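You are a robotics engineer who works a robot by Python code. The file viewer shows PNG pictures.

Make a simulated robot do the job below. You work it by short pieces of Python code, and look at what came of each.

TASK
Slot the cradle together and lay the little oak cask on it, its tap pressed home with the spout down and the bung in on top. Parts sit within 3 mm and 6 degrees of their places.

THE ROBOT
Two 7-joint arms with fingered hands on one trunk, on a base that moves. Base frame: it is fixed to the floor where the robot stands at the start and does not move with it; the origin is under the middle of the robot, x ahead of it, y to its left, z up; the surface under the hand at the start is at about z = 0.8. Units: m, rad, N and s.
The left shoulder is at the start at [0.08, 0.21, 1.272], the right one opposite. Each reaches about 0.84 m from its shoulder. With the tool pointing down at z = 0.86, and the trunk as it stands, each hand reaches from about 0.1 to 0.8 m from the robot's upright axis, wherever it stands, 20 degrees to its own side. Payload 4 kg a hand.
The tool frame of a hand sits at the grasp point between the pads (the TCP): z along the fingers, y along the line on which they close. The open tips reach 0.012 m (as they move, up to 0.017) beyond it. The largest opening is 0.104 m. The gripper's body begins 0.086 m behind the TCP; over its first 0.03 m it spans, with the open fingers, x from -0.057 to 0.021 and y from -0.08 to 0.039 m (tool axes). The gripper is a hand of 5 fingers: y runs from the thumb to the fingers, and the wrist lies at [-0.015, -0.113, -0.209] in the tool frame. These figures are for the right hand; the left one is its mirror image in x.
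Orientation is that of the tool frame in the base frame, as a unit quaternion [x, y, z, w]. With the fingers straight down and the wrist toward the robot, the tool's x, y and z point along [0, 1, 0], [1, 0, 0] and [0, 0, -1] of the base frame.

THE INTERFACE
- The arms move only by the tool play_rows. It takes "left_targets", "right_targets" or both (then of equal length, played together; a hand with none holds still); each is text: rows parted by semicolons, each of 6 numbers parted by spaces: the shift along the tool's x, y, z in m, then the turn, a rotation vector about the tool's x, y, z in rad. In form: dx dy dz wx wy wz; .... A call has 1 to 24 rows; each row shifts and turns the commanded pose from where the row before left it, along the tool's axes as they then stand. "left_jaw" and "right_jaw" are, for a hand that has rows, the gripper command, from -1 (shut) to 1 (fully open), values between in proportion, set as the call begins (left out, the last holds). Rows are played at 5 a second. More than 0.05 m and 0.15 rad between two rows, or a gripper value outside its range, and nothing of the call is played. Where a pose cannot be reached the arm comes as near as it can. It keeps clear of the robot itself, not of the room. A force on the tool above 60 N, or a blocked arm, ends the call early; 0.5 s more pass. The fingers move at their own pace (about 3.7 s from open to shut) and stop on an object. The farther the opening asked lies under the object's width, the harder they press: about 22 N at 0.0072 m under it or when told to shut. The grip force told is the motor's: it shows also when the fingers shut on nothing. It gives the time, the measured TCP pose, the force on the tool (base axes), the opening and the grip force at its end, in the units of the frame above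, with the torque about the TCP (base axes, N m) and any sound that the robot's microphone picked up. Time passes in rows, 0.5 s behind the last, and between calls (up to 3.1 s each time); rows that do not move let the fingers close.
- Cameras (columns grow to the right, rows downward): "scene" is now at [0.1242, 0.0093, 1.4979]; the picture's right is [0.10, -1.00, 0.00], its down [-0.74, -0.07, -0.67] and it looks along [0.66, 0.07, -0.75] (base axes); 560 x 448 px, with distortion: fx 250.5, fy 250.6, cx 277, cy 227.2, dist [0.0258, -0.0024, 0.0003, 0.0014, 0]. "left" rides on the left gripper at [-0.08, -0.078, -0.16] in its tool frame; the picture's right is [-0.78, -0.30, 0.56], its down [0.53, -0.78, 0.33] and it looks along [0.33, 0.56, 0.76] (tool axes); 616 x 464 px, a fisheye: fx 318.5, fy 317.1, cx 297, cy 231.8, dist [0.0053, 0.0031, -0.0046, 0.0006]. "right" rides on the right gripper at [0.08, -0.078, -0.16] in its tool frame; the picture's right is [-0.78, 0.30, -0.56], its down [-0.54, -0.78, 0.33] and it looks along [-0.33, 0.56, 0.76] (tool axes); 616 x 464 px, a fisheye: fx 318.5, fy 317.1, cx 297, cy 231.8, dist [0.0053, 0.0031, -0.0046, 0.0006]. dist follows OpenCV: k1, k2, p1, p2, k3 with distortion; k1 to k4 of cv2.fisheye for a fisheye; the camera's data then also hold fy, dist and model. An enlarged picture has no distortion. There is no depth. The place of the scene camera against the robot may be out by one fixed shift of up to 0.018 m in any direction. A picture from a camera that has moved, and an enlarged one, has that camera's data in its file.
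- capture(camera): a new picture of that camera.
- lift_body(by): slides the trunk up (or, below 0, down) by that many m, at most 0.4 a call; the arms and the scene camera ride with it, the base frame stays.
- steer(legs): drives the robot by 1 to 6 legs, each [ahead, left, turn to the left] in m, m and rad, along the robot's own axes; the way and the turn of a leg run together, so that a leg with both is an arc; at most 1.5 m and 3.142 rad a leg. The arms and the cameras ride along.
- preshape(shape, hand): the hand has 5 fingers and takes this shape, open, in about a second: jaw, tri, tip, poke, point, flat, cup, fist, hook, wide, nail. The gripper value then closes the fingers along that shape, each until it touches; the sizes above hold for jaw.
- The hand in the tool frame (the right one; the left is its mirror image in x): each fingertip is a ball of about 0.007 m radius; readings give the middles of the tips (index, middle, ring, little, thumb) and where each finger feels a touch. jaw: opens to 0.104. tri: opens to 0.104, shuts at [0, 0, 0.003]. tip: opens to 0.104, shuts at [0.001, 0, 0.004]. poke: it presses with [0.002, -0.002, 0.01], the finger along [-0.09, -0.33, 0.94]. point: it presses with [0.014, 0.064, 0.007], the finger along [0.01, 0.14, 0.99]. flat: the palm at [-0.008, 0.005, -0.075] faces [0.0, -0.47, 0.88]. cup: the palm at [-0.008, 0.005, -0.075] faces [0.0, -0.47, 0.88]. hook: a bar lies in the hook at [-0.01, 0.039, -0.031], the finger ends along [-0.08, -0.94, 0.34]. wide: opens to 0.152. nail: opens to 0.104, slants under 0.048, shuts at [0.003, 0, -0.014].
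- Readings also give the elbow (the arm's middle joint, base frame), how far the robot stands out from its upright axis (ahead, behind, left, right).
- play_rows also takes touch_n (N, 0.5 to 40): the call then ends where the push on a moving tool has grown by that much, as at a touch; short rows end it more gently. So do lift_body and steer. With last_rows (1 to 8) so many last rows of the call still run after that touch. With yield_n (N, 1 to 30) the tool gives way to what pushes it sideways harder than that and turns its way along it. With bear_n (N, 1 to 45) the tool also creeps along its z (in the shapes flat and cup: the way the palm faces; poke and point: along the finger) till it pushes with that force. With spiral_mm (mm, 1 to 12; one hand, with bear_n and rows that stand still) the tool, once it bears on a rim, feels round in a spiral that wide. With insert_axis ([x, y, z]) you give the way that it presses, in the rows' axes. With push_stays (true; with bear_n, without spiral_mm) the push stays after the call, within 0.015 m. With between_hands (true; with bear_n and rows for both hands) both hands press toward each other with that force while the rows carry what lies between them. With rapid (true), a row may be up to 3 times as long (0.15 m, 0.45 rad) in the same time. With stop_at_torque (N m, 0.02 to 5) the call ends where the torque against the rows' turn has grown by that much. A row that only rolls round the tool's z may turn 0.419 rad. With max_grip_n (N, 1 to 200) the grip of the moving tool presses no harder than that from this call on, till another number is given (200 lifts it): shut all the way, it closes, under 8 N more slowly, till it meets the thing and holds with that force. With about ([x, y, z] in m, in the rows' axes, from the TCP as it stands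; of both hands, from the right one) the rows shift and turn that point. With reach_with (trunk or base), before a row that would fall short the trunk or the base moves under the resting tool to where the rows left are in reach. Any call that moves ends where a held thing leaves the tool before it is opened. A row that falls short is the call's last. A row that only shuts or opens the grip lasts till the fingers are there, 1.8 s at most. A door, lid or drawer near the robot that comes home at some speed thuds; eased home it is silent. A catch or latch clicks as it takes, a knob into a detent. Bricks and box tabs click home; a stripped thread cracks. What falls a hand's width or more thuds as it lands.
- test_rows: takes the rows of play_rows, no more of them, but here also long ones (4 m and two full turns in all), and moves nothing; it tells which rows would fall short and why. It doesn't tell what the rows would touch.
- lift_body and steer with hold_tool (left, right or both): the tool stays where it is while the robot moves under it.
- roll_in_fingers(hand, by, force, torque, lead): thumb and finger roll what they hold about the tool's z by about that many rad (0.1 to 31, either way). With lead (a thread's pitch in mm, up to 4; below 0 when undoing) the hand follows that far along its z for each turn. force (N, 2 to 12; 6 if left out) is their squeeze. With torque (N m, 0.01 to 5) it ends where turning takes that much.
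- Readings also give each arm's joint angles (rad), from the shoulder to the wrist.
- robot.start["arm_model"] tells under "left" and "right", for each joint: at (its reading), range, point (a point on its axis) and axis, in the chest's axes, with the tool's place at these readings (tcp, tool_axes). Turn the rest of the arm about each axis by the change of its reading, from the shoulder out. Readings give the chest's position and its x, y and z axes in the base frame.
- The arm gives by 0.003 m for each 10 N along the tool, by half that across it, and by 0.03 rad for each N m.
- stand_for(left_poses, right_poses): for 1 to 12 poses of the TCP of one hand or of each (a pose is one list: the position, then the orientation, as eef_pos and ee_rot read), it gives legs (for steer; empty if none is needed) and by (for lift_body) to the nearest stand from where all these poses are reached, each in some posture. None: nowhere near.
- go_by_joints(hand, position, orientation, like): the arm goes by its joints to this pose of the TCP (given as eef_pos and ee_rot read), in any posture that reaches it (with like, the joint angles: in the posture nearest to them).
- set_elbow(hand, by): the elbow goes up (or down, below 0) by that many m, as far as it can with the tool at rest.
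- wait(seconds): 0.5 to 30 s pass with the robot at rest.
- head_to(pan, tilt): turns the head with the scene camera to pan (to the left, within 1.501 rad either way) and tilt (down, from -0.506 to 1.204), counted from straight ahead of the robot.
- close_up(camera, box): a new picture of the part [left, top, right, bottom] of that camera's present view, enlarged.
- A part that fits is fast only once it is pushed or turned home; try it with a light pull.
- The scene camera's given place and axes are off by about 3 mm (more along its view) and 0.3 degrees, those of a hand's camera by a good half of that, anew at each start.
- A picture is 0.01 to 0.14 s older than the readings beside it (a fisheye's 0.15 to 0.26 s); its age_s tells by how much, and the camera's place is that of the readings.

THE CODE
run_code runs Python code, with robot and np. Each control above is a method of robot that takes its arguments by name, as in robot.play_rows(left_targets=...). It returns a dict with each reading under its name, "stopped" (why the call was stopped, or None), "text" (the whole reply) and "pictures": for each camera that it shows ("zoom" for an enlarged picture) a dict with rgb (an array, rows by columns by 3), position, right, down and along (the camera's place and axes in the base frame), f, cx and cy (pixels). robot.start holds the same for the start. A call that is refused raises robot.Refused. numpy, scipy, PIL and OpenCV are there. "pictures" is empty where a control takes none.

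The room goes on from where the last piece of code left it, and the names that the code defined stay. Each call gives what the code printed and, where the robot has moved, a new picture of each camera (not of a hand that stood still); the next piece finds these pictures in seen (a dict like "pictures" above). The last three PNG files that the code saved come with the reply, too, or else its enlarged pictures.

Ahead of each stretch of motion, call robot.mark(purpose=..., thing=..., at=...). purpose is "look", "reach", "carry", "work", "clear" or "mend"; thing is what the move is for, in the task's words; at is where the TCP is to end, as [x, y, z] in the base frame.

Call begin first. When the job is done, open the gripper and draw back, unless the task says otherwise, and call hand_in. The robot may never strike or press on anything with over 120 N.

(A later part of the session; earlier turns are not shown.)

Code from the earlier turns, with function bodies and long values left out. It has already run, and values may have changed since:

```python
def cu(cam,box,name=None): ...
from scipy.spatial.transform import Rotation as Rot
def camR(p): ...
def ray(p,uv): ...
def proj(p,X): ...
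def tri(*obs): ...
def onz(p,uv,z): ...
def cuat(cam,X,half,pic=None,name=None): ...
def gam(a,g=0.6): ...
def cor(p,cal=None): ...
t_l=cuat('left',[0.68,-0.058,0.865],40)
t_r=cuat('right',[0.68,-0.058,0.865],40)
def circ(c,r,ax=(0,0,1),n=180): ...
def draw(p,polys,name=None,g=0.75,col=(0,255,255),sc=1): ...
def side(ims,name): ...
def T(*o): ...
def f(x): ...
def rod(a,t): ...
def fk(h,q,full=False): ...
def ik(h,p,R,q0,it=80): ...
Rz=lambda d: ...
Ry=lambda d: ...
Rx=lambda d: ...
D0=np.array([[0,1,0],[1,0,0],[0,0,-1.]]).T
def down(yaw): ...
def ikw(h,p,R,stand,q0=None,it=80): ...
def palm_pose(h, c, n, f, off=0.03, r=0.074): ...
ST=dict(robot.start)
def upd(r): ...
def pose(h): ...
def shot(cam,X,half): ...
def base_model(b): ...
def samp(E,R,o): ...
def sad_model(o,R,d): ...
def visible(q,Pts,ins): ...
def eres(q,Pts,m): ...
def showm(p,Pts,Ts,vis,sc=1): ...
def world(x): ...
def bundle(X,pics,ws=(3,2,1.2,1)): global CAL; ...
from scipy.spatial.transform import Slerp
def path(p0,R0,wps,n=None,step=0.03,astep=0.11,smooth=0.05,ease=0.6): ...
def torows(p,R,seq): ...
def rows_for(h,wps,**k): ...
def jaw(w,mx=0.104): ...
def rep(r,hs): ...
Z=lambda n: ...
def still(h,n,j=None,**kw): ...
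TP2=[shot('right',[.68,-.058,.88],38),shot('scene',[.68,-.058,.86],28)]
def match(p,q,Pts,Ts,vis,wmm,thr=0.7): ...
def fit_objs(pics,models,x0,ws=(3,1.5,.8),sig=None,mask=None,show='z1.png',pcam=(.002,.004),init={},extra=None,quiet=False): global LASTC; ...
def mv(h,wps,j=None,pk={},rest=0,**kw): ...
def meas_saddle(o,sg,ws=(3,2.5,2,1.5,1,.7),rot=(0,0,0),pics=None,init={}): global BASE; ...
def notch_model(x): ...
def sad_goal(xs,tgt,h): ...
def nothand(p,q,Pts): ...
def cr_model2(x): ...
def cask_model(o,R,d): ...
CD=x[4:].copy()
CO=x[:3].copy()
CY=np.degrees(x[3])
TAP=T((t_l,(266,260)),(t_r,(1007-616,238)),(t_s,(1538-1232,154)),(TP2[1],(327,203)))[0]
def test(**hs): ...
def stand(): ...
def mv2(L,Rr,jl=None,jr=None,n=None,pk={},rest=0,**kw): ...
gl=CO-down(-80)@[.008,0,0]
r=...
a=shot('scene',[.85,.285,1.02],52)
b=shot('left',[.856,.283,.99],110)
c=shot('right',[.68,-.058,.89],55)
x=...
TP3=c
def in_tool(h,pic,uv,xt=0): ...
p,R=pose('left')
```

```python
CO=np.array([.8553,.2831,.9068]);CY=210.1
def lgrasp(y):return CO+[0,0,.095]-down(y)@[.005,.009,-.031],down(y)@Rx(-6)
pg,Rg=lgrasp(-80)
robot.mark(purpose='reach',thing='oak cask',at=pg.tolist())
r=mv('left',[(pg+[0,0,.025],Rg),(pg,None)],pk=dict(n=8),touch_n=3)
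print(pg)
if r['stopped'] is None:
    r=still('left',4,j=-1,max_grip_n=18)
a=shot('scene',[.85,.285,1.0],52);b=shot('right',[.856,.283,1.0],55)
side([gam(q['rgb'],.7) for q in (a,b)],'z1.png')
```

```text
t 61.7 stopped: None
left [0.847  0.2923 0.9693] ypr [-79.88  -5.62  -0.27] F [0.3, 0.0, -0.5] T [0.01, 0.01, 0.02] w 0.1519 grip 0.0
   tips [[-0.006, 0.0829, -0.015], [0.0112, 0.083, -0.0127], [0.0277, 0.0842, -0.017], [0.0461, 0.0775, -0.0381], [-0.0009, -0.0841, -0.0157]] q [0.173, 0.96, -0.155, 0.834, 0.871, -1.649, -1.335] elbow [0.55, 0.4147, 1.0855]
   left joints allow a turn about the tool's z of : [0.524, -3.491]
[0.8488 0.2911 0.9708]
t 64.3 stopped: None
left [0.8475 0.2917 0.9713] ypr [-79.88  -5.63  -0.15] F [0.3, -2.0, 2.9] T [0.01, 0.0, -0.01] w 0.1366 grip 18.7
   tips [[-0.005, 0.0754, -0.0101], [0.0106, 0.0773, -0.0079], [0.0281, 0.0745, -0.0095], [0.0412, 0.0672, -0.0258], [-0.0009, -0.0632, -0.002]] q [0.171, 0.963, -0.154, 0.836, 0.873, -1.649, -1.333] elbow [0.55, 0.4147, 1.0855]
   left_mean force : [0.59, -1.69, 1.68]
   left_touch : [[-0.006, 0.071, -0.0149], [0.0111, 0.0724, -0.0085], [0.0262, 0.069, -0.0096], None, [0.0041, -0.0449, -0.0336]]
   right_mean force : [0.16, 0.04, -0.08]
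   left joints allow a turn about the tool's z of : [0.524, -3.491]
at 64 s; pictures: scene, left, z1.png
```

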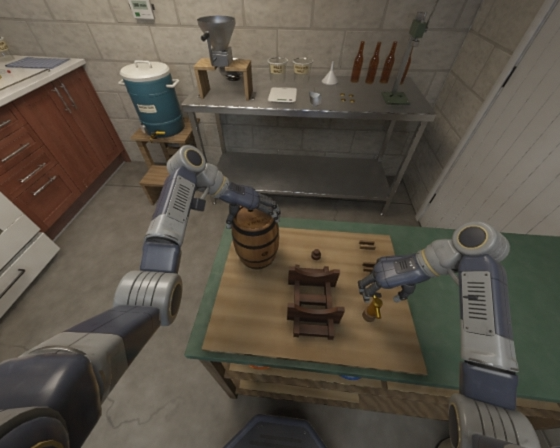

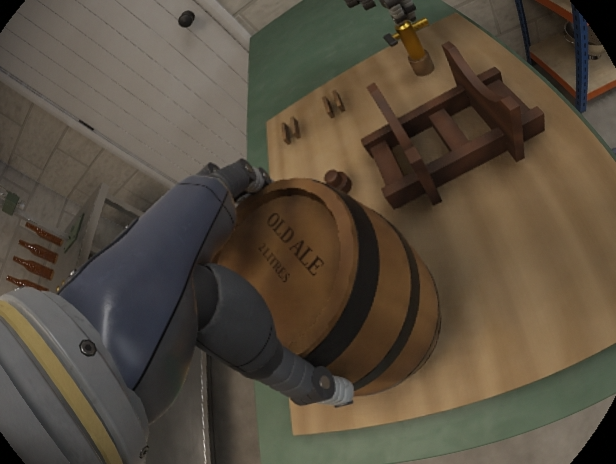

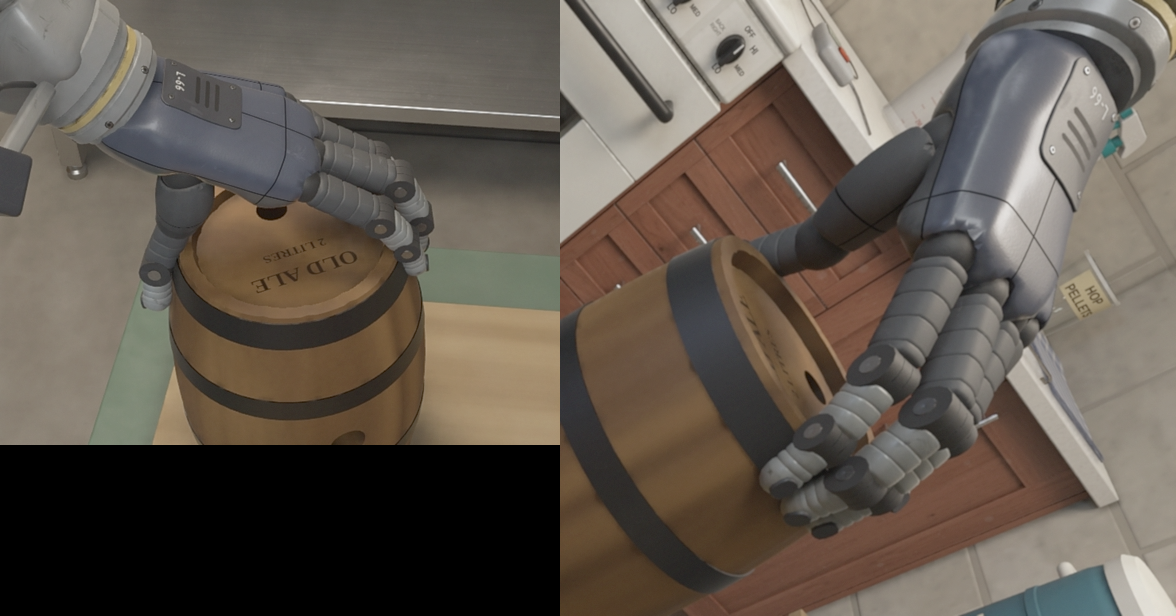

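```python
p,R=pose('left')
robot.mark(purpose='work',thing='oak cask',at=lgrasp(70)[0].tolist())
r=mv('left',[(p+[0,-.0005,.007],None)],pk=dict(n=3),rest=3,max_grip_n=22)
def meas_cask(o,R,cams,ws=(4,3,2,1.2,.8),show='z1.png',pcam=(.001,.002)):
    pics=[shot(c,X,h) for c,X,h in cams]
    x=fit_objs(pics,lambda x:cask_model(x[:3],Rot.from_rotvec(x[3:]).as_matrix()@R,CD),np.r_[o,0,0,0],ws=ws,pcam=pcam,sig=np.r_[.01,.01,.01,.1,.1,.1],show=show)
    Rn=Rot.from_rotvec(x[3:]).as_matrix()@R
    print('cask',x[:3],'axis',Rn[:,2],'bung dir',Rn[:,0],np.degrees(np.arctan2(Rn[1,0],Rn[0,0])))
    return x[:3],Rn
co,cR=meas_cask(CO+[0,0,.003],Rz(CY),[('scene',CO,50),('right',CO,65),('left',CO+[0,0,.06],115)])
```

```text
t 66.0 stopped: None
left [0.8468 0.2924 0.9762] ypr [-79.99  -5.62  -0.26] F [-1.1, -0.8, -2.9] T [0.14, 0.03, 0.01] w 0.1332 grip 22.2
   tips [[-0.0063, 0.0732, -0.009], [0.0102, 0.0743, -0.0069], [0.0277, 0.0713, -0.0078], [0.043, 0.0664, -0.0261], [-0.0003, -0.0622, -0.0023]] q [0.169, 0.969, -0.155, 0.843, 0.871, -1.662, -1.321] elbow [0.5479, 0.4167, 1.0867]
   left_mean force : [-0.42, -2.05, -2.05]
   left_touch : [[-0.0061, 0.0679, -0.01], [0.0107, 0.0695, -0.0053], [0.0257, 0.066, -0.007], None, [0.0004, -0.0578, -0.0012]]
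   right_mean force : [-0.19, -0.02, -0.23]
   left joints allow a turn about the tool's z of : [0.524, -3.491]
fit [(246, 0.37), (101, 0.56), (129, 0.37)]
   left shift(world) [ 0.2 -0.7  0.3] [-1.1  1.4 -0.2]
   right shift(world) [ 0.8  0.8 -0.3] [ 0.9  3.4 -0.3]
   scene shift(world) [-1.  -0.1 -0. ] [-0.6 -3.  -0. ]
cask [0.8557 0.283  0.9085] axis [-0.0004  0.0116  0.9999] bung dir [-0.8722 -0.4891  0.0053] -150.7170779919247
at 66 s; pictures: scene, left, z1.png
```

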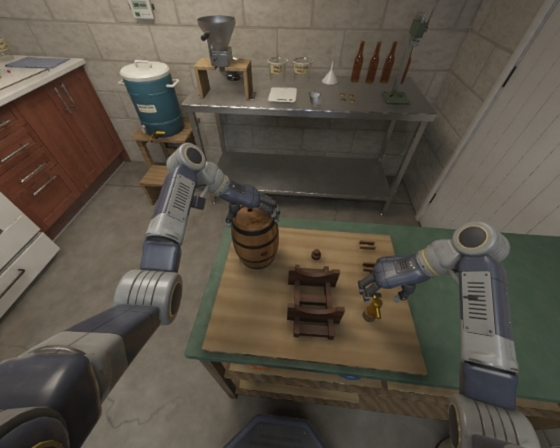

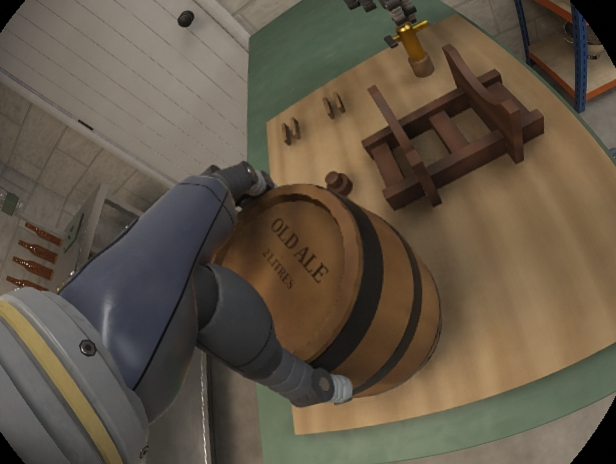

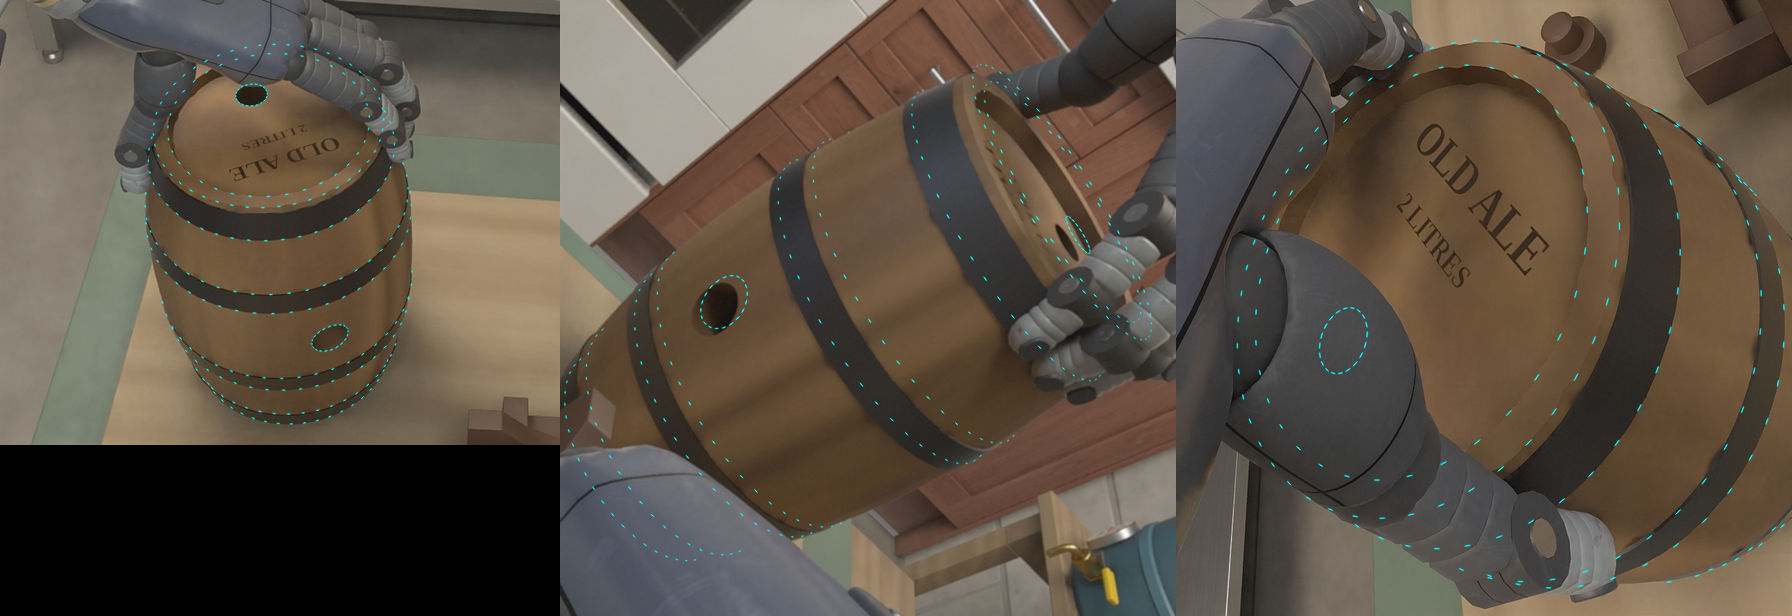

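```python
def turn_about(h,c,deg,dz=0,n=None,rest=2,**kw):
    p,R=pose(h);k=max(2,int(abs(deg)/8))
    wps=[(c+Rz(deg*t)@(p-c)+[0,0,dz*min(1,3*t)],Rz(deg*t)@R) for t in np.arange(1,k+1)/k]
    return mv(h,wps,pk=dict(n=n,smooth=0,ease=.4),rest=rest,**kw)
ctop=np.array([.8555,.2835,1.0])
r=turn_about('left',ctop,40,dz=.002,n=7,rest=3)
co,cR=meas_cask(CO+[0,0,.001],Rz(CY+39),[('scene',CO,50),('left',CO+[0,0,.06],115)])
```

```text
t 68.2 stopped: None
left [0.8434 0.2839 0.9786] ypr [-40.23  -5.71  -0.5 ] F [-0.1, 2.0, -0.9] T [0.19, 0.16, -0.12] w 0.1294 grip 21.7
   tips [[-0.0058, 0.0716, -0.0061], [0.0115, 0.0714, -0.0046], [0.0281, 0.0685, -0.0055], [0.0434, 0.0647, -0.0251], [-0.0011, -0.0643, -0.0025]] q [0.112, 0.681, -0.127, 1.353, 0.536, -1.421, -0.599] elbow [0.4905, 0.3923, 1.0251]
   left_mean force : [-0.11, 1.22, -0.46]
   left_touch : [[-0.0054, 0.0662, -0.0077], [0.0115, 0.0671, -0.0054], [0.0258, 0.063, -0.0049], None, [-0.0003, -0.0592, -0.0008]]
   right_mean force : [-0.06, -0.04, -0.15]
   left joints allow a turn about the tool's z of : [1.571, -2.967]
fit [(240, 0.5), (71, 0.39)]
   left shift(world) [-0.1  0.4 -0.5] [0.8 0.3 0.3]
   scene shift(world) [ 0.1 -0.4  0.5] [-1.2 -1.2 -1. ]
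cask [0.8532 0.284  0.9082] axis [-0.0001  0.0001  1.    ] bung dir [-0.3644 -0.9312  0.    ] -111.37049897214949
at 68 s; pictures: scene, left, z1.png
```

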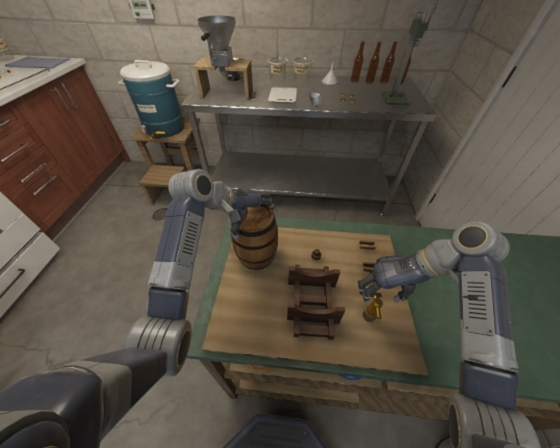

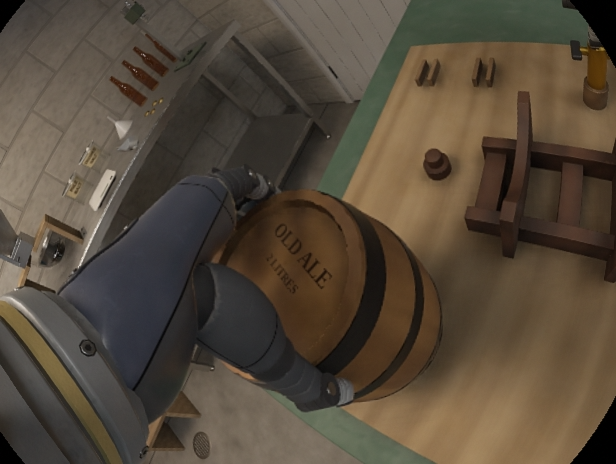

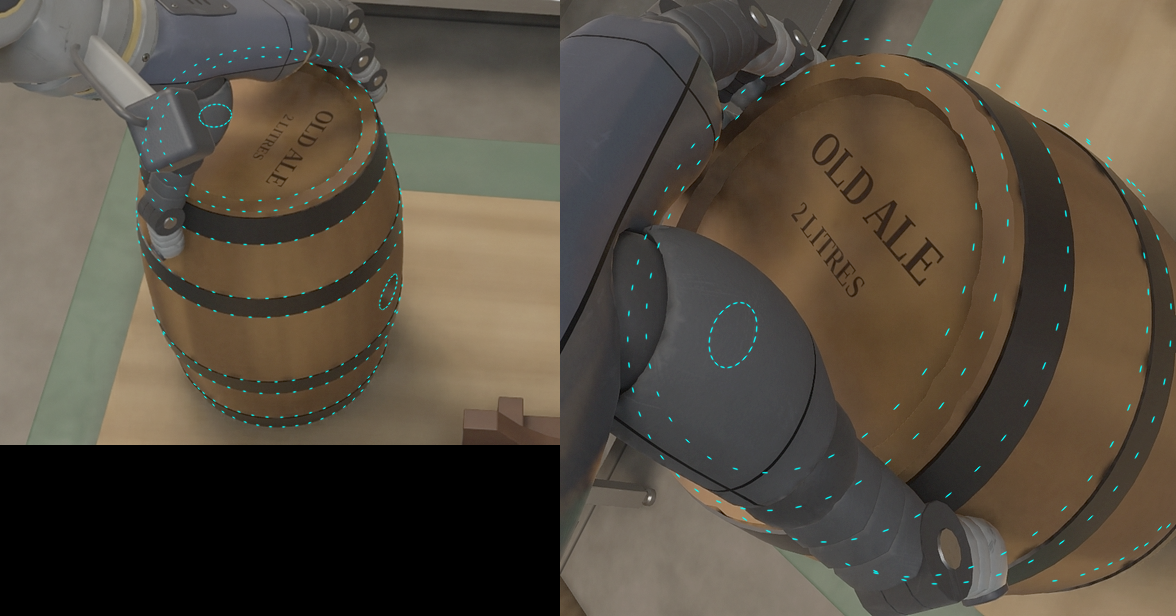

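```python
co,cR=meas_cask([.853,.2855,.9068],Rz(CY+38.5),[('scene',CO,50),('left',CO+[0,0,.06],115)],ws=(6,4,3,2,1.2,.8),show='z0.png',pcam=(.0015,.003))
az=np.degrees(np.arctan2(cR[1,0],cR[0,0]))
assert abs(cR[2,2])>.999 and np.linalg.norm(co[:2]-CO[:2])<.008
ctop=co+cR[:,2]*.08
r=turn_about('left',ctop,-az+.5,dz=-.002,n=20,rest=3)
co,cR=meas_cask(co,Rz(0),[('scene',CO,50),('left',CO+[0,0,.06],115)],ws=(7,5,3,2,1.2,.8),pcam=(.0015,.003))
```

```text
fit [(244, 0.49), (135, 0.31)]
   left shift(world) [0.4 0.2 0.3] [-1.1  0.4  0.1]
   scene shift(world) [-0.3 -0.2 -0.3] [ 0.7  0.5 -0.2]
cask [0.8522 0.286  0.9061] axis [ 0.0028 -0.0029  1.    ] bung dir [-0.3607 -0.9327 -0.0017] -111.14262758579046
t 72.9 stopped: None
left [0.8587 0.2768 0.9795] ypr [71.03 -5.41 -1.07] F [-0.6, 0.4, 3.7] T [-0.1, 0.14, -0.31] w 0.1293 grip 21.8
   tips [[-0.0063, 0.0715, -0.0058], [0.0112, 0.0732, -0.005], [0.0284, 0.0705, -0.0059], [0.0437, 0.0639, -0.0244], [-0.0004, -0.063, -0.0011]] q [-0.391, 0.97, -0.066, 0.843, -0.709, -1.806, 1.499] elbow [0.5365, 0.2819, 1.0851]
   left_mean force : [-0.59, 0.36, 3.56]
   left_touch : [[-0.0048, 0.0656, -0.0085], [0.0107, 0.0678, -0.0042], [0.0256, 0.0656, -0.0045], None, [0.0009, -0.0583, -0.0001]]
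   right_mean force : [0.03, -0.38, 0.12]
   left joints allow a turn about the tool's z of : [3.142, -0.524]
fit [(126, 0.56), (143, 0.3)]
   left shift(world) [ 0.7  0.6 -0.1] [-1.7  0.2  0.2]
   scene shift(world) [-0.7 -0.6  0.1] [ 0.9  0.5 -1.4]
cask [0.8515 0.2847 0.9068] axis [0.0054 0.0028 1.    ] bung dir [ 1.      0.0027 -0.0054] 0.15453682657767487
at 73 s; pictures: scene, left, z0.png, z1.png
```

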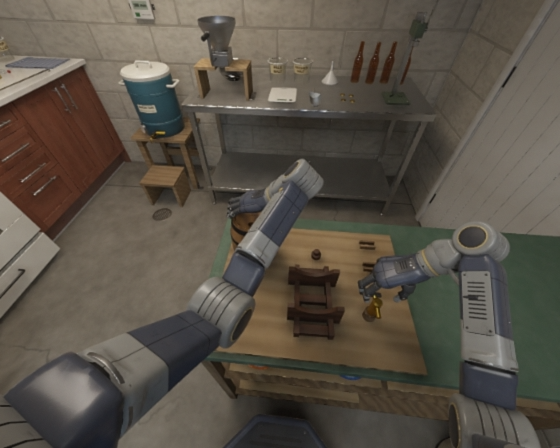

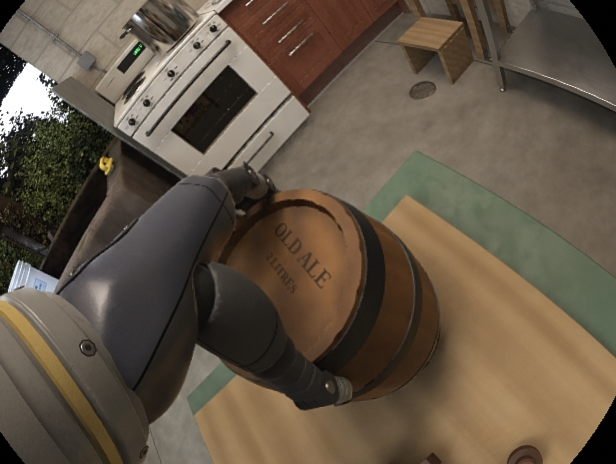

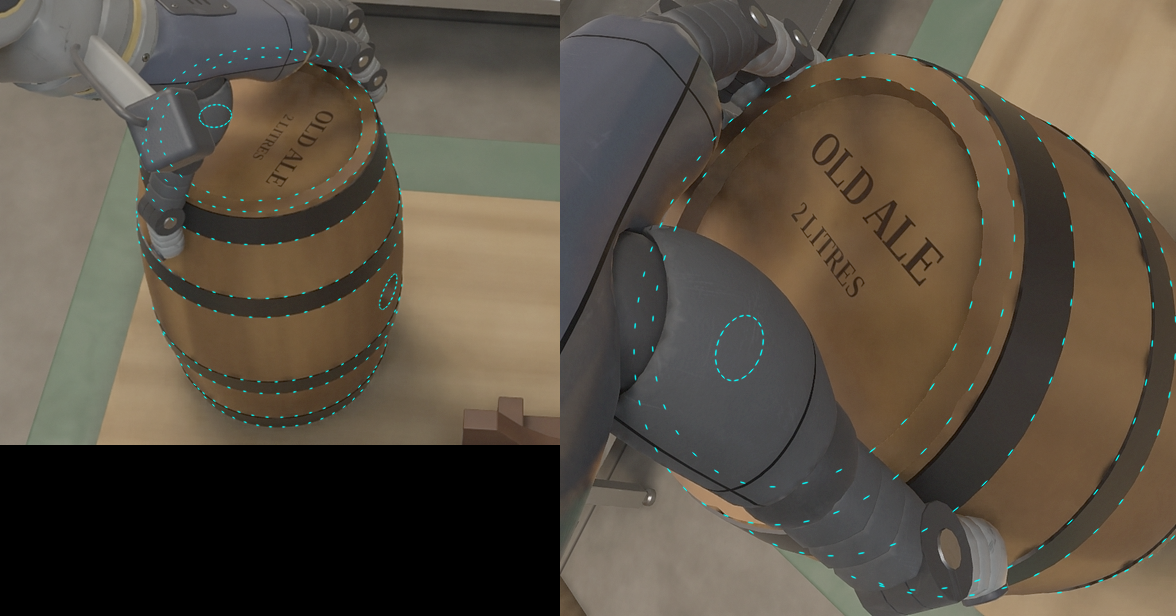

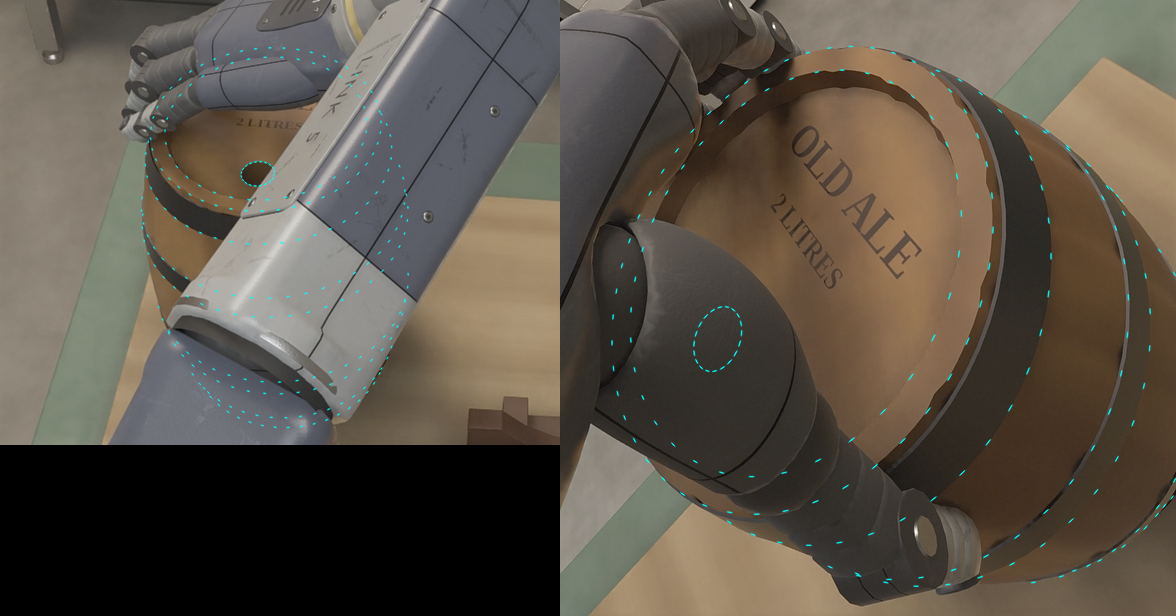

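```python
CO=co.copy();CO[2]=.9068
ph,Rh=palm_pose('left',CO+[0,0,.14],np.array([0,-1.,0]),Ry(80)@[1,0,0],off=0,r=.074+.05)
print(ph,Rot.from_matrix(Rh@D0.T).as_euler('ZYX',degrees=True))
print('tap',onz(cor(TP3),(1527-1176,270),TAP[2]),TAP)
p,R=pose('left')
LW=[(p+[0,0,.045],None),(p+[-.01,.02,.075],down(45)),(np.array([.83,.36,1.075]),down(-30)),(ph+[0,.01,.01],down(-75)@Rx(-35)),(ph,Rh)]
seq=path(p,R,LW,n=24,smooth=.04)
print([np.round(Rot.from_matrix(a[1].T@b[1]).magnitude(),2) for a,b in zip(seq[:-1],seq[1:])])
test(left=seq)
hole=CO+[-.028,0,.088]
test(right=[(TAP-[0,0,.02],down(96)),(TAP+[0,0,.17],down(96)),(hole+[0,0,.11],down(96)),(hole+[0,0,.04],down(96))]);
```

```text
[0.8647 0.3402 1.0177] [ 71.9892  60.305  -20.5199]
tap [ 0.6787 -0.0594  0.9019] [ 0.679  -0.0582  0.9019]
[np.float64(0.1), np.float64(0.16), np.float64(0.22), np.float64(0.26), np.float64(0.27), np.float64(0.27), np.float64(0.27), np.float64(0.26), np.float64(0.26), np.float64(0.26), np.float64(0.17), np.float64(0.13), np.float64(0.24), np.float64(0.27), np.float64(0.27), np.float64(0.27), np.float64(0.27), np.float64(0.27), np.float64(0.26), np.float64(0.23), np.float64(0.19), np.float64(0.16), np.float64(0.13)]
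every row is in reach
left fingertips at the last pose, as now bent (base frame): [[0.88, 0.381, 0.956], [0.863, 0.38, 0.952], [0.846, 0.38, 0.952], [0.829, 0.392, 0.963], [0.855, 0.312, 1.07]]
right hand would fall short: row 3, 4 (row 3: the arm would meet the other arm; short by 0.216 m and 0.0 rad; the last pose is in reach with the trunk moved by -0.05 m; with reach_with the robot looks for a place from which the rows are in reach)
right fingertips at the last pose, as now bent (base frame): [[0.809, 0.32, 1.03], [0.826, 0.321, 1.03], [0.847, 0.282, 1.09], [0.86, 0.281, 1.096], [0.826, 0.25, 1.031]]
at 73 s; pictures: scene
```

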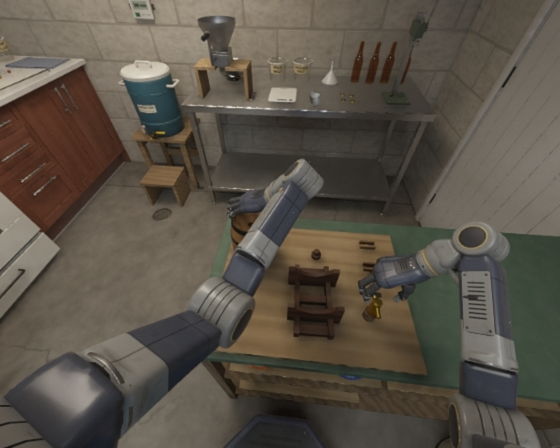

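```python
robot.mark(purpose='clear',thing='oak cask',at=ph.tolist())
r=still('left',2,j=1)
p,R=pose('left')
ph,Rh=palm_pose('left',CO+[0,0,.15],np.array([0,-1.,0]),Ry(80)@[1,0,0],off=0,r=.074+.06)
Rm=Slerp([0,1],Rot.from_matrix([R,Rh]))(.5).as_matrix()
LW=[(p+[0,0,.04],None,2),([.862,.325,1.04],Rm),(ph,Rh)]
TAP=np.array([.6788,-.0588,.9019])
gt=TAP+[-.0005,0,-.020]
for p_,R_ in path(p,R,LW,n=14):
    tp_=np.array(ST['left_fingertips'])@R_.T+p_-CO
    print(np.round(np.hypot(tp_[:,0],tp_[:,1]),3),np.round(tp_[:,2],3))
assert r['left_gripper_width']>.148
robot.mark(purpose='reach',thing='tap',at=gt.tolist())
r=mv2(LW,[(gt+[0,0,.03],down(95)),(gt,None)],jr=jaw(.046),n=14,rest=2)
r=upd(robot.preshape(shape='cup',hand='left'));rep(r,['left'])
```

```text
t 75.0 stopped: None
left [0.8597 0.2776 0.9763] ypr [71.61 -6.16 -0.75] F [0.3, 0.1, -0.4] T [-0.02, 0.01, -0.03] w 0.1516 grip 0.0
   tips [[-0.0064, 0.0838, -0.0139], [0.0116, 0.0833, -0.013], [0.0276, 0.0843, -0.0173], [0.046, 0.0785, -0.038], [0.0005, -0.0831, -0.0147]] q [-0.391, 0.976, -0.07, 0.824, -0.712, -1.805, 1.511] elbow [0.5371, 0.2805, 1.0889]
   left_mean force : [-0.04, 0.08, 0.92]
   right_mean force : [0.1, 0.07, 0.2]
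   left joints allow a turn about the tool's z of : [3.142, -0.524]
[0.079 0.077 0.08  0.079 0.089] [0.101 0.1   0.104 0.124 0.084]
[0.079 0.077 0.08  0.079 0.089] [0.113 0.111 0.116 0.135 0.096]
[0.081 0.079 0.082 0.081 0.087] [0.125 0.124 0.128 0.148 0.111]
[0.088 0.086 0.089 0.09  0.081] [0.128 0.127 0.13  0.15  0.126]
[0.097 0.096 0.1   0.103 0.07 ] [0.124 0.122 0.125 0.145 0.14 ]
[0.106 0.105 0.109 0.114 0.057] [0.119 0.117 0.119 0.139 0.154]
[0.115 0.113 0.118 0.125 0.044] [0.114 0.111 0.113 0.132 0.168]
[0.121 0.12  0.124 0.133 0.03 ] [0.108 0.105 0.106 0.125 0.18 ]
[0.124 0.122 0.127 0.138 0.017] [0.099 0.095 0.096 0.113 0.188]
[0.125 0.123 0.127 0.14  0.007] [0.087 0.084 0.084 0.1   0.192]
[0.125 0.122 0.126 0.141 0.011] [0.077 0.073 0.073 0.088 0.196]
[0.124 0.12  0.124 0.14  0.022] [0.067 0.064 0.063 0.076 0.198]
[0.123 0.119 0.122 0.139 0.032] [0.06  0.057 0.056 0.068 0.199]
[0.121 0.117 0.12  0.138 0.039] [0.056 0.053 0.051 0.062 0.2  ]
t 78.5 stopped: None
left [0.8634 0.3511 1.0279] ypr [ 71.8  60.8 -20.8] F [-0.4, -0.3, -0.1] T [0.0, -0.01, 0.01] w 0.1516 grip 0.1
   tips [[-0.0064, 0.0838, -0.0139], [0.0116, 0.0833, -0.013], [0.0276, 0.0843, -0.0173], [0.046, 0.0785, -0.038], [0.0005, -0.0831, -0.0147]] q [-0.049, 1.051, 0.606, 0.988, -0.047, -1.915, 1.222] elbow [0.5689, 0.3458, 1.1081]
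right [ 0.6778 -0.0582  0.8813] ypr [95.04  0.11  0.12] F [-0.5, -0.5, 1.6] T [0.01, 0.02, 0.03] w 0.0459 grip 0.0
   tips [[0.0099, 0.0296, 0.0034], [-0.0088, 0.0297, 0.0025], [-0.0253, -0.0065, -0.0556], [-0.0372, -0.0075, -0.0618], [0.0005, -0.0309, 0.0032]] q [0.67, 0.515, -0.546, 1.365, 0.93, -1.883, -1.592] elbow [0.4167, -0.1382, 1.0066]
   left_mean force : [-0.18, -0.23, -0.16]
   right_mean force : [0.04, 0.09, -0.03]
   left joints allow a turn about the tool's z of : [2.618, -0.698]
   right joints allow a turn about the tool's z of : [3.142, -2.094]
t 79.4 stopped: None
left [0.8635 0.3513 1.0277] ypr [ 72.01  60.68 -20.5 ] F [-0.8, 0.5, 0.0] T [-0.02, -0.01, -0.04] w 0.059 grip 0.0
   tips [[-0.0192, 0.0978, -0.0268], [0.0093, 0.1098, -0.0248], [0.0372, 0.0999, -0.0277], [0.0617, 0.0763, -0.0389], [-0.0603, 0.035, -0.0321]] q [-0.049, 1.051, 0.606, 0.988, -0.049, -1.915, 1.223] elbow [0.5689, 0.3458, 1.1081]
at 79 s; pictures: scene, right, left
```

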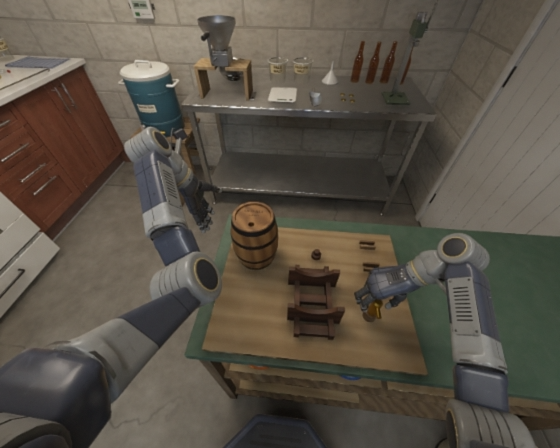

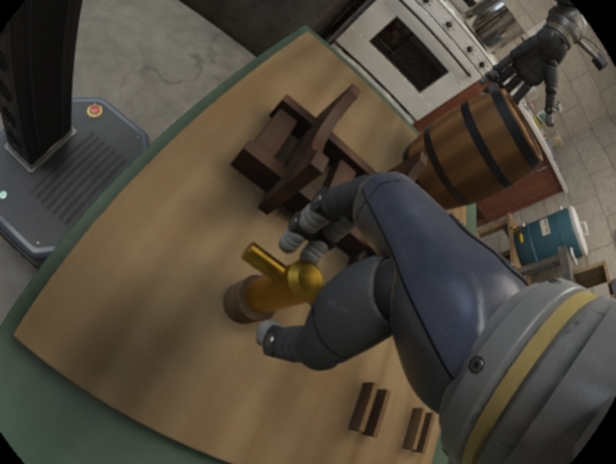

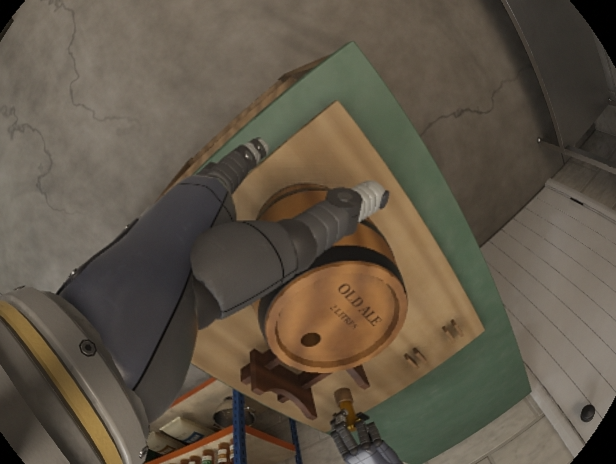

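```python
co,cR=meas_cask(CO,Rz(0),[('scene',CO+[0,0,.02],48),('left',CO+[0,0,.085],88),('scene',CO+[0,0,.09],28)],ws=(4,3,2,1.2,.8),pcam=(.0015,.003))
def tap_model(o,R,d,campos=(),holder=None):
    rt,rb,ch,zs,xs_,rs,Lb,rk,Lt,ck=d
    Ps=[];Ts=[]
    def ring(c,r,n,a=(1,0,0),b=(0,1,0)):
        t=np.linspace(0,2*np.pi,n,endpoint=False)
        Ps.append(np.array(c)+r*(np.outer(np.cos(t),a)+np.outer(np.sin(t),b)));Ts.append(np.outer(-np.sin(t),a)+np.outer(np.cos(t),b))
    ring([0,0,0],rt,16);ring([0,0,-ch],rb,20);ring([xs_,0,-zs],rs,14,(0,1,0),(0,0,1))
    if holder is None:ring([0,0,-Lb],rb,24);ring([0,0,-Lt+ck],rk,20)
    tag=[-1]*sum(len(a) for a in Ps)
    for i,cp_ in enumerate(campos):
        c=(cp_-o)@R
        cyl=[([0,0,-ch-.002],[0,0,-min(Lb,.062)+.002],rb,14),([.015,0,-zs],[xs_-.002,0,-zs],rs,8)]
        if holder is None:cyl.append(([0,0,-Lb-.002],[0,0,-Lt+ck+.001],rk,8))
        for a,b,r_,n in cyl:
            a=np.array(a,float);b=np.array(b,float);ax=(b-a)/np.linalg.norm(b-a);v=c-a;v-=ax*(v@ax);D=np.linalg.norm(v);v/=D;w=np.cross(ax,v)
            for s in (-1,1):
                e=r_*(v*r_/D+s*w*np.sqrt(max(0,1-(r_/D)**2)))
                Ps.append(a+e+np.outer(np.linspace(0,1,n),b-a));Ts.append(np.tile(ax,(n,1)));tag+=[i]*n
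    def inside(X):
        u=(X-o)@R;r=np.hypot(u[...,0],u[...,1]);z=u[...,2]
        m=((r<np.minimum(rb,rt+(rb-rt)*(-z)/ch)-1e-4)&(z<0)&(z>-Lb))|((r<rk-1e-4)&(z<0)&(z>-Lt+ck))|((np.hypot(u[...,1],z+zs)<rs-1e-4)&(u[...,0]>0)&(u[...,0]<xs_))
        m|=(np.abs(u[...,0]+.0225)<.0045)&(np.abs(u[...,1])<.017)&(np.abs(z+zs)<.005)
        if holder is not None:m|=(r<.017)&(z<-.066)
        return m
    global TAG;TAG=np.array(tag)
    return np.vstack(Ps)@R.T+o,np.vstack(Ts)@R.T,[inside]
TD=np.array([.0085,.0125,.004,.0155,.036,.006,.068,.008,.09,.002])
def meas_tap(o,R,pics,holder=None,freed=False,ws=(3,2,1.2,.7),show='z2.png',pcam=(.0015,.003),init={},sigr=.1):
    global TD
    cps=[cor(p)['position'] for p in pics]
    for i,p in enumerate(pics):p['i']=i
    mk=lambda p,q,Pts:((TAG==-1)|(TAG==p['i']))&nothand(p,q,Pts)
    x=fit_objs(pics,lambda x:tap_model(x[:3],Rot.from_rotvec(x[3:6]).as_matrix()@R,x[6:] if freed else TD,cps,holder),np.r_[o,0,0,0,TD if freed else []],ws=ws,pcam=pcam,mask=mk,sig=np.r_[.005,.005,.005,[sigr]*3,[.003]*10 if freed else []],show=show,init=init)
    if freed:TD=x[6:].copy();print(TD)
    Rn=Rot.from_rotvec(x[3:6]).as_matrix()@R
    print('tap top',x[:3],'tip',x[:3]-Rn[:,2]*TD[8],'axis',Rn[:,2],'spout az',np.degrees(np.arctan2(Rn[1,0],Rn[0,0]))%360)
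    return x[:3],Rn
to,tR=meas_tap(TAP,Rz(180.3),[shot('right',TAP-[0,0,.025],58),dict(TP3,key='r2'),dict(t_l),dict(t_r,key='r3'),dict(TP2[1])],holder=1,freed=True,sigr=.02)
print(pose('right')[0])
```

```text
fit [(247, 0.26), (133, 0.2), (133, 0.19)]
   left shift(world) [ 0.4  0.4 -0.3] [-0.3 -0.3  0.2]
   scene shift(world) [-0.4 -0.4  0.3] [ 0.1  0.1 -0.6]
cask [0.8522 0.2847 0.907 ] axis [ 0.0005 -0.0014  1.    ] bung dir [ 1.     -0.0073 -0.0005] -0.4166415349847947
fit [(79, 0.07), (86, 0.05), (82, 0.14), (94, 0.14), (83, 0.09)]
   left shift(world) [-0.3 -0.5  0.2] [-0.7 -0.1 -0.3]
   r2 shift(world) [ 0.4  1.  -0.3] [ 0.3 -0.2  1. ]
   r3 shift(world) [-0.2  0.4  0. ] [ 0.1  0.5 -2.6]
   right shift(world) [ 0.3 -0.7 -0.1] [0.2 0.1 0.1]
   scene shift(world) [-0.2 -0.2  0.1] [-0.6  0.2  0.7]
[0.0085 0.0124 0.0041 0.0161 0.0358 0.006  0.068  0.008  0.09   0.002 ]
tap top [ 0.6785 -0.0586  0.9028] tip [ 0.6786 -0.0587  0.8128] axis [-0.0002  0.001   1.    ] spout az 180.27114405532058
[ 0.6779 -0.058   0.8814]
at 79 s; pictures: z1.png, z2.png, z2b.png
```

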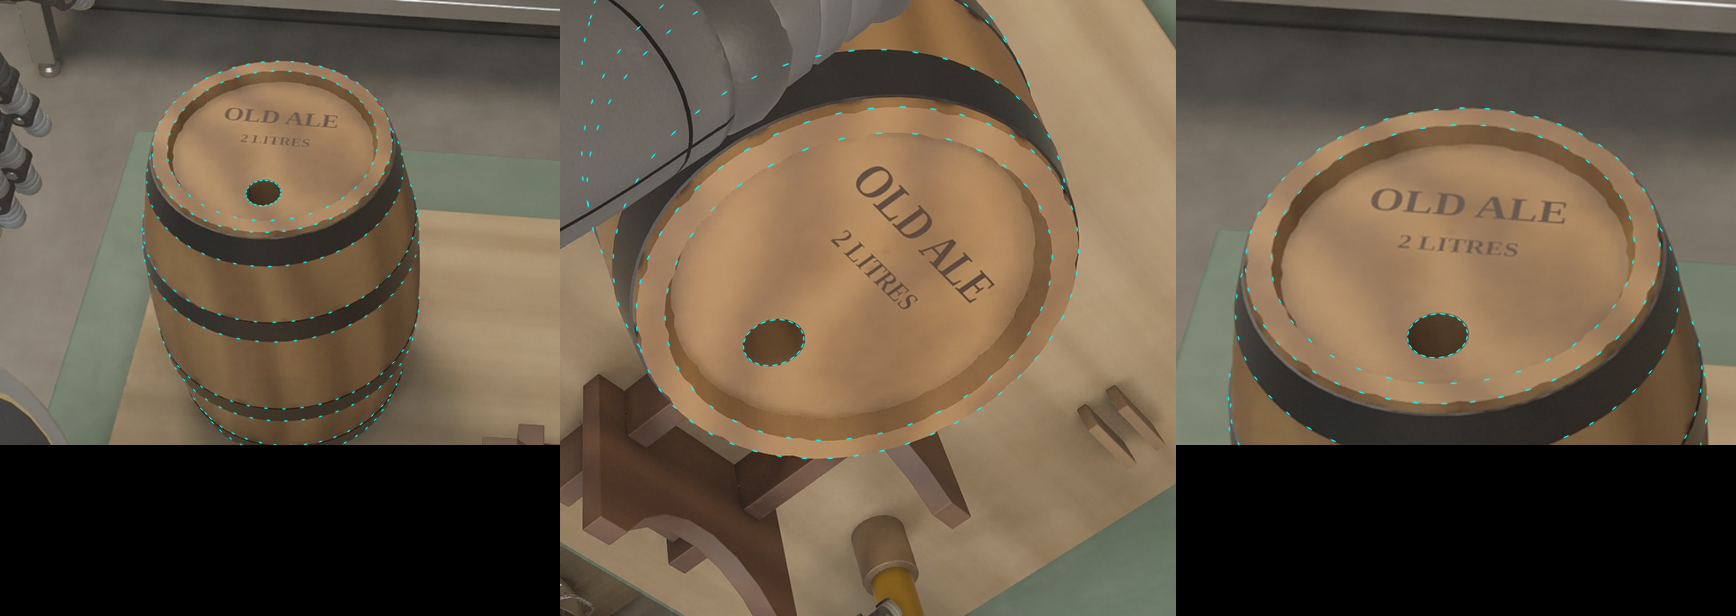

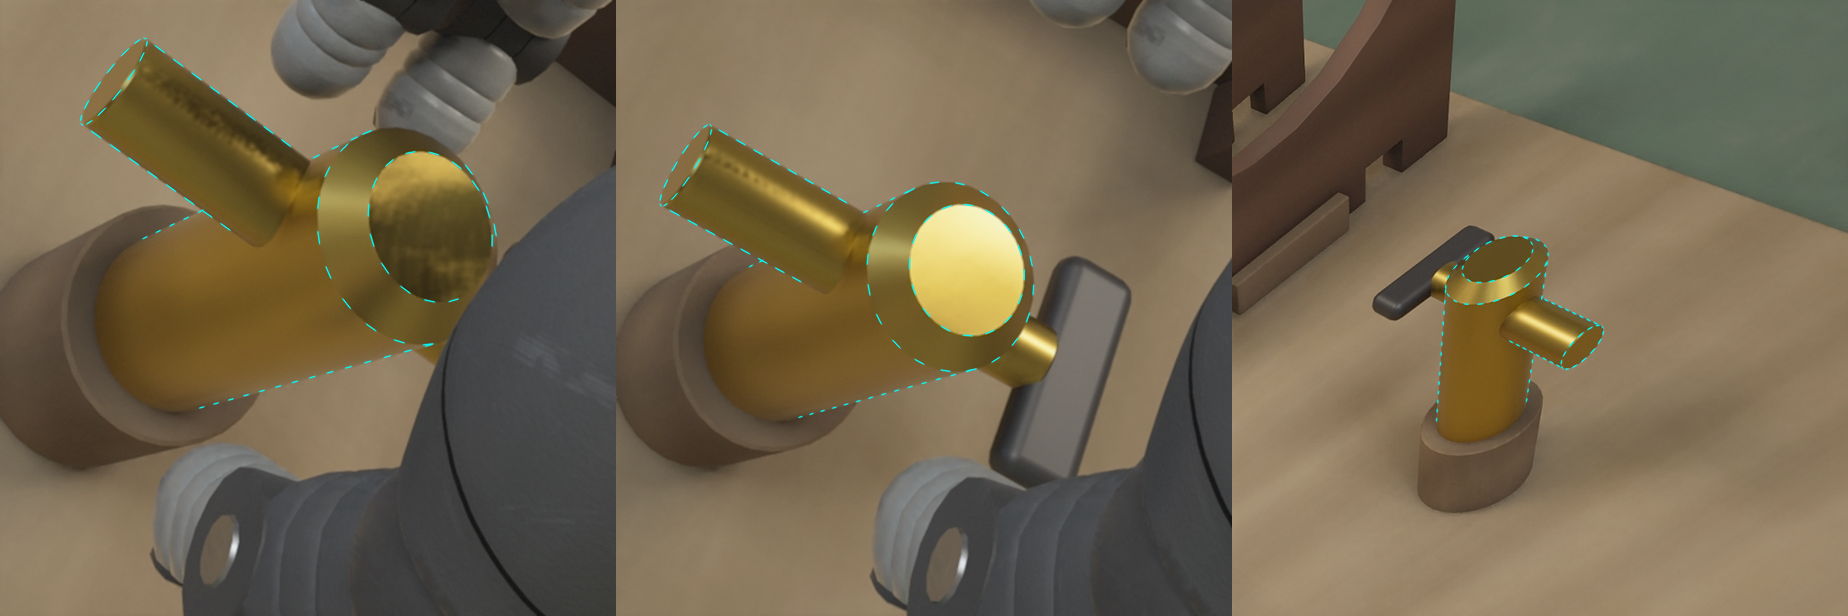

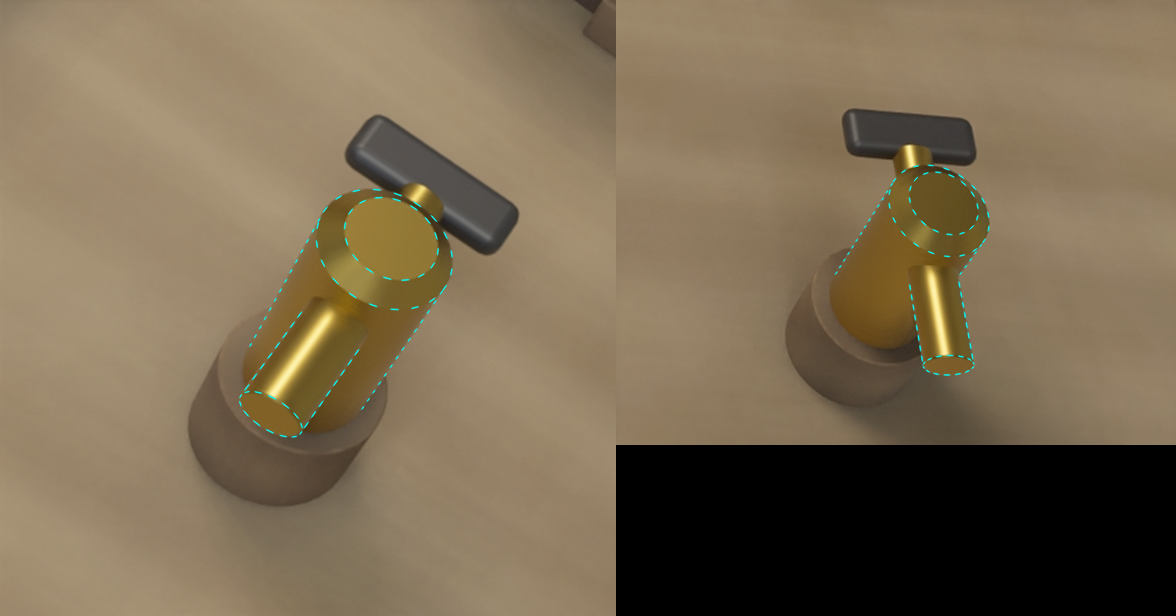

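```python
CO=co.copy();CR=Rz(-.4)
hole=CO+CR@[-CD[9],0,CD[8]]
r=still('right',4,j=-1,max_grip_n=12)
p,R=pose('right')
off=p-(to-[0,0,.0915])
hv=hole+off+[0,0,.011]
RW=[(p+[0,0,.035],None,2.5),(p+[0,0.005,.10],None),(np.array([.76,.13,1.10]),Rz(-.6)@R),(hv+[0,0,.022],None),(hv,None,2)]
rr=test(right=path(p,R,RW,smooth=.035)+[(hv-[0,0,.04],R)])
assert 'every row' in rr['text'] and r['right_finger_force']>9
robot.mark(purpose='carry',thing='tap',at=(hv-[0,0,.033]).tolist())
r=mv('right',RW,pk=dict(smooth=.035,n=22),rest=2)
p,R=pose('right')
tpics=[shot('right',p-[0,0,.03],70),shot('left',p-[0,0,.04],62),shot('scene',p-[0,0,.04],30)]
side([gam(q['rgb'],.7) for q in tpics],'z1.png')
```

```text
t 82.1 stopped: None
right [ 0.6779 -0.0581  0.8811] ypr [95.04  0.11  0.12] F [-0.4, -0.2, 0.2] T [-0.01, 0.03, 0.03] w 0.0188 grip 10.7
   tips [[0.0082, 0.0149, 0.0036], [-0.0097, 0.0145, 0.005], [-0.0239, -0.0064, -0.0645], [-0.0355, -0.0071, -0.0696], [0.0, -0.0181, 0.0032]] q [0.67, 0.515, -0.545, 1.365, 0.93, -1.883, -1.592] elbow [0.4167, -0.1382, 1.0066]
   left_mean force : [-0.19, -0.02, 0.02]
   right_mean force : [-0.15, 0.03, 0.02]
   right_touch : [[0.0061, 0.0099, 0.0039], [-0.0063, 0.0105, 0.0037], None, None, [0.0003, -0.0125, 0.0032]]
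   right joints allow a turn about the tool's z of : [3.142, -2.094]
every row is in reach
right fingertips at the last pose, as now bent (base frame): [[0.812, 0.3, 1.033], [0.83, 0.301, 1.033], [0.847, 0.282, 1.101], [0.858, 0.282, 1.107], [0.824, 0.268, 1.034]]
t 87.7 stopped: None
right [0.8227 0.2853 1.0774] ypr [94.59  0.35 -0.22] F [-0.2, 0.2, -1.7] T [-0.01, -0.01, 0.0] w 0.0165 grip 12.2
   tips [[0.0089, 0.0142, 0.0039], [-0.0097, 0.0145, 0.005], [-0.0241, -0.0041, -0.0661], [-0.0369, -0.0038, -0.0707], [0.0, -0.0181, 0.0032]] q [-0.215, 1.424, -0.822, 0.517, 1.384, -1.443, -1.038] elbow [0.6083, -0.0037, 1.2145]
   left_mean force : [0.05, -0.06, -0.06]
   right_mean force : [0.09, 0.01, -1.33]
   right_touch : [[0.0056, 0.0102, 0.0045], [-0.0065, 0.0112, 0.0049], None, None, [-0.0002, -0.0124, 0.0026]]
   right joints allow a turn about the tool's z of : [2.618, -0.175]
at 88 s; pictures: scene, right, z1.png
```

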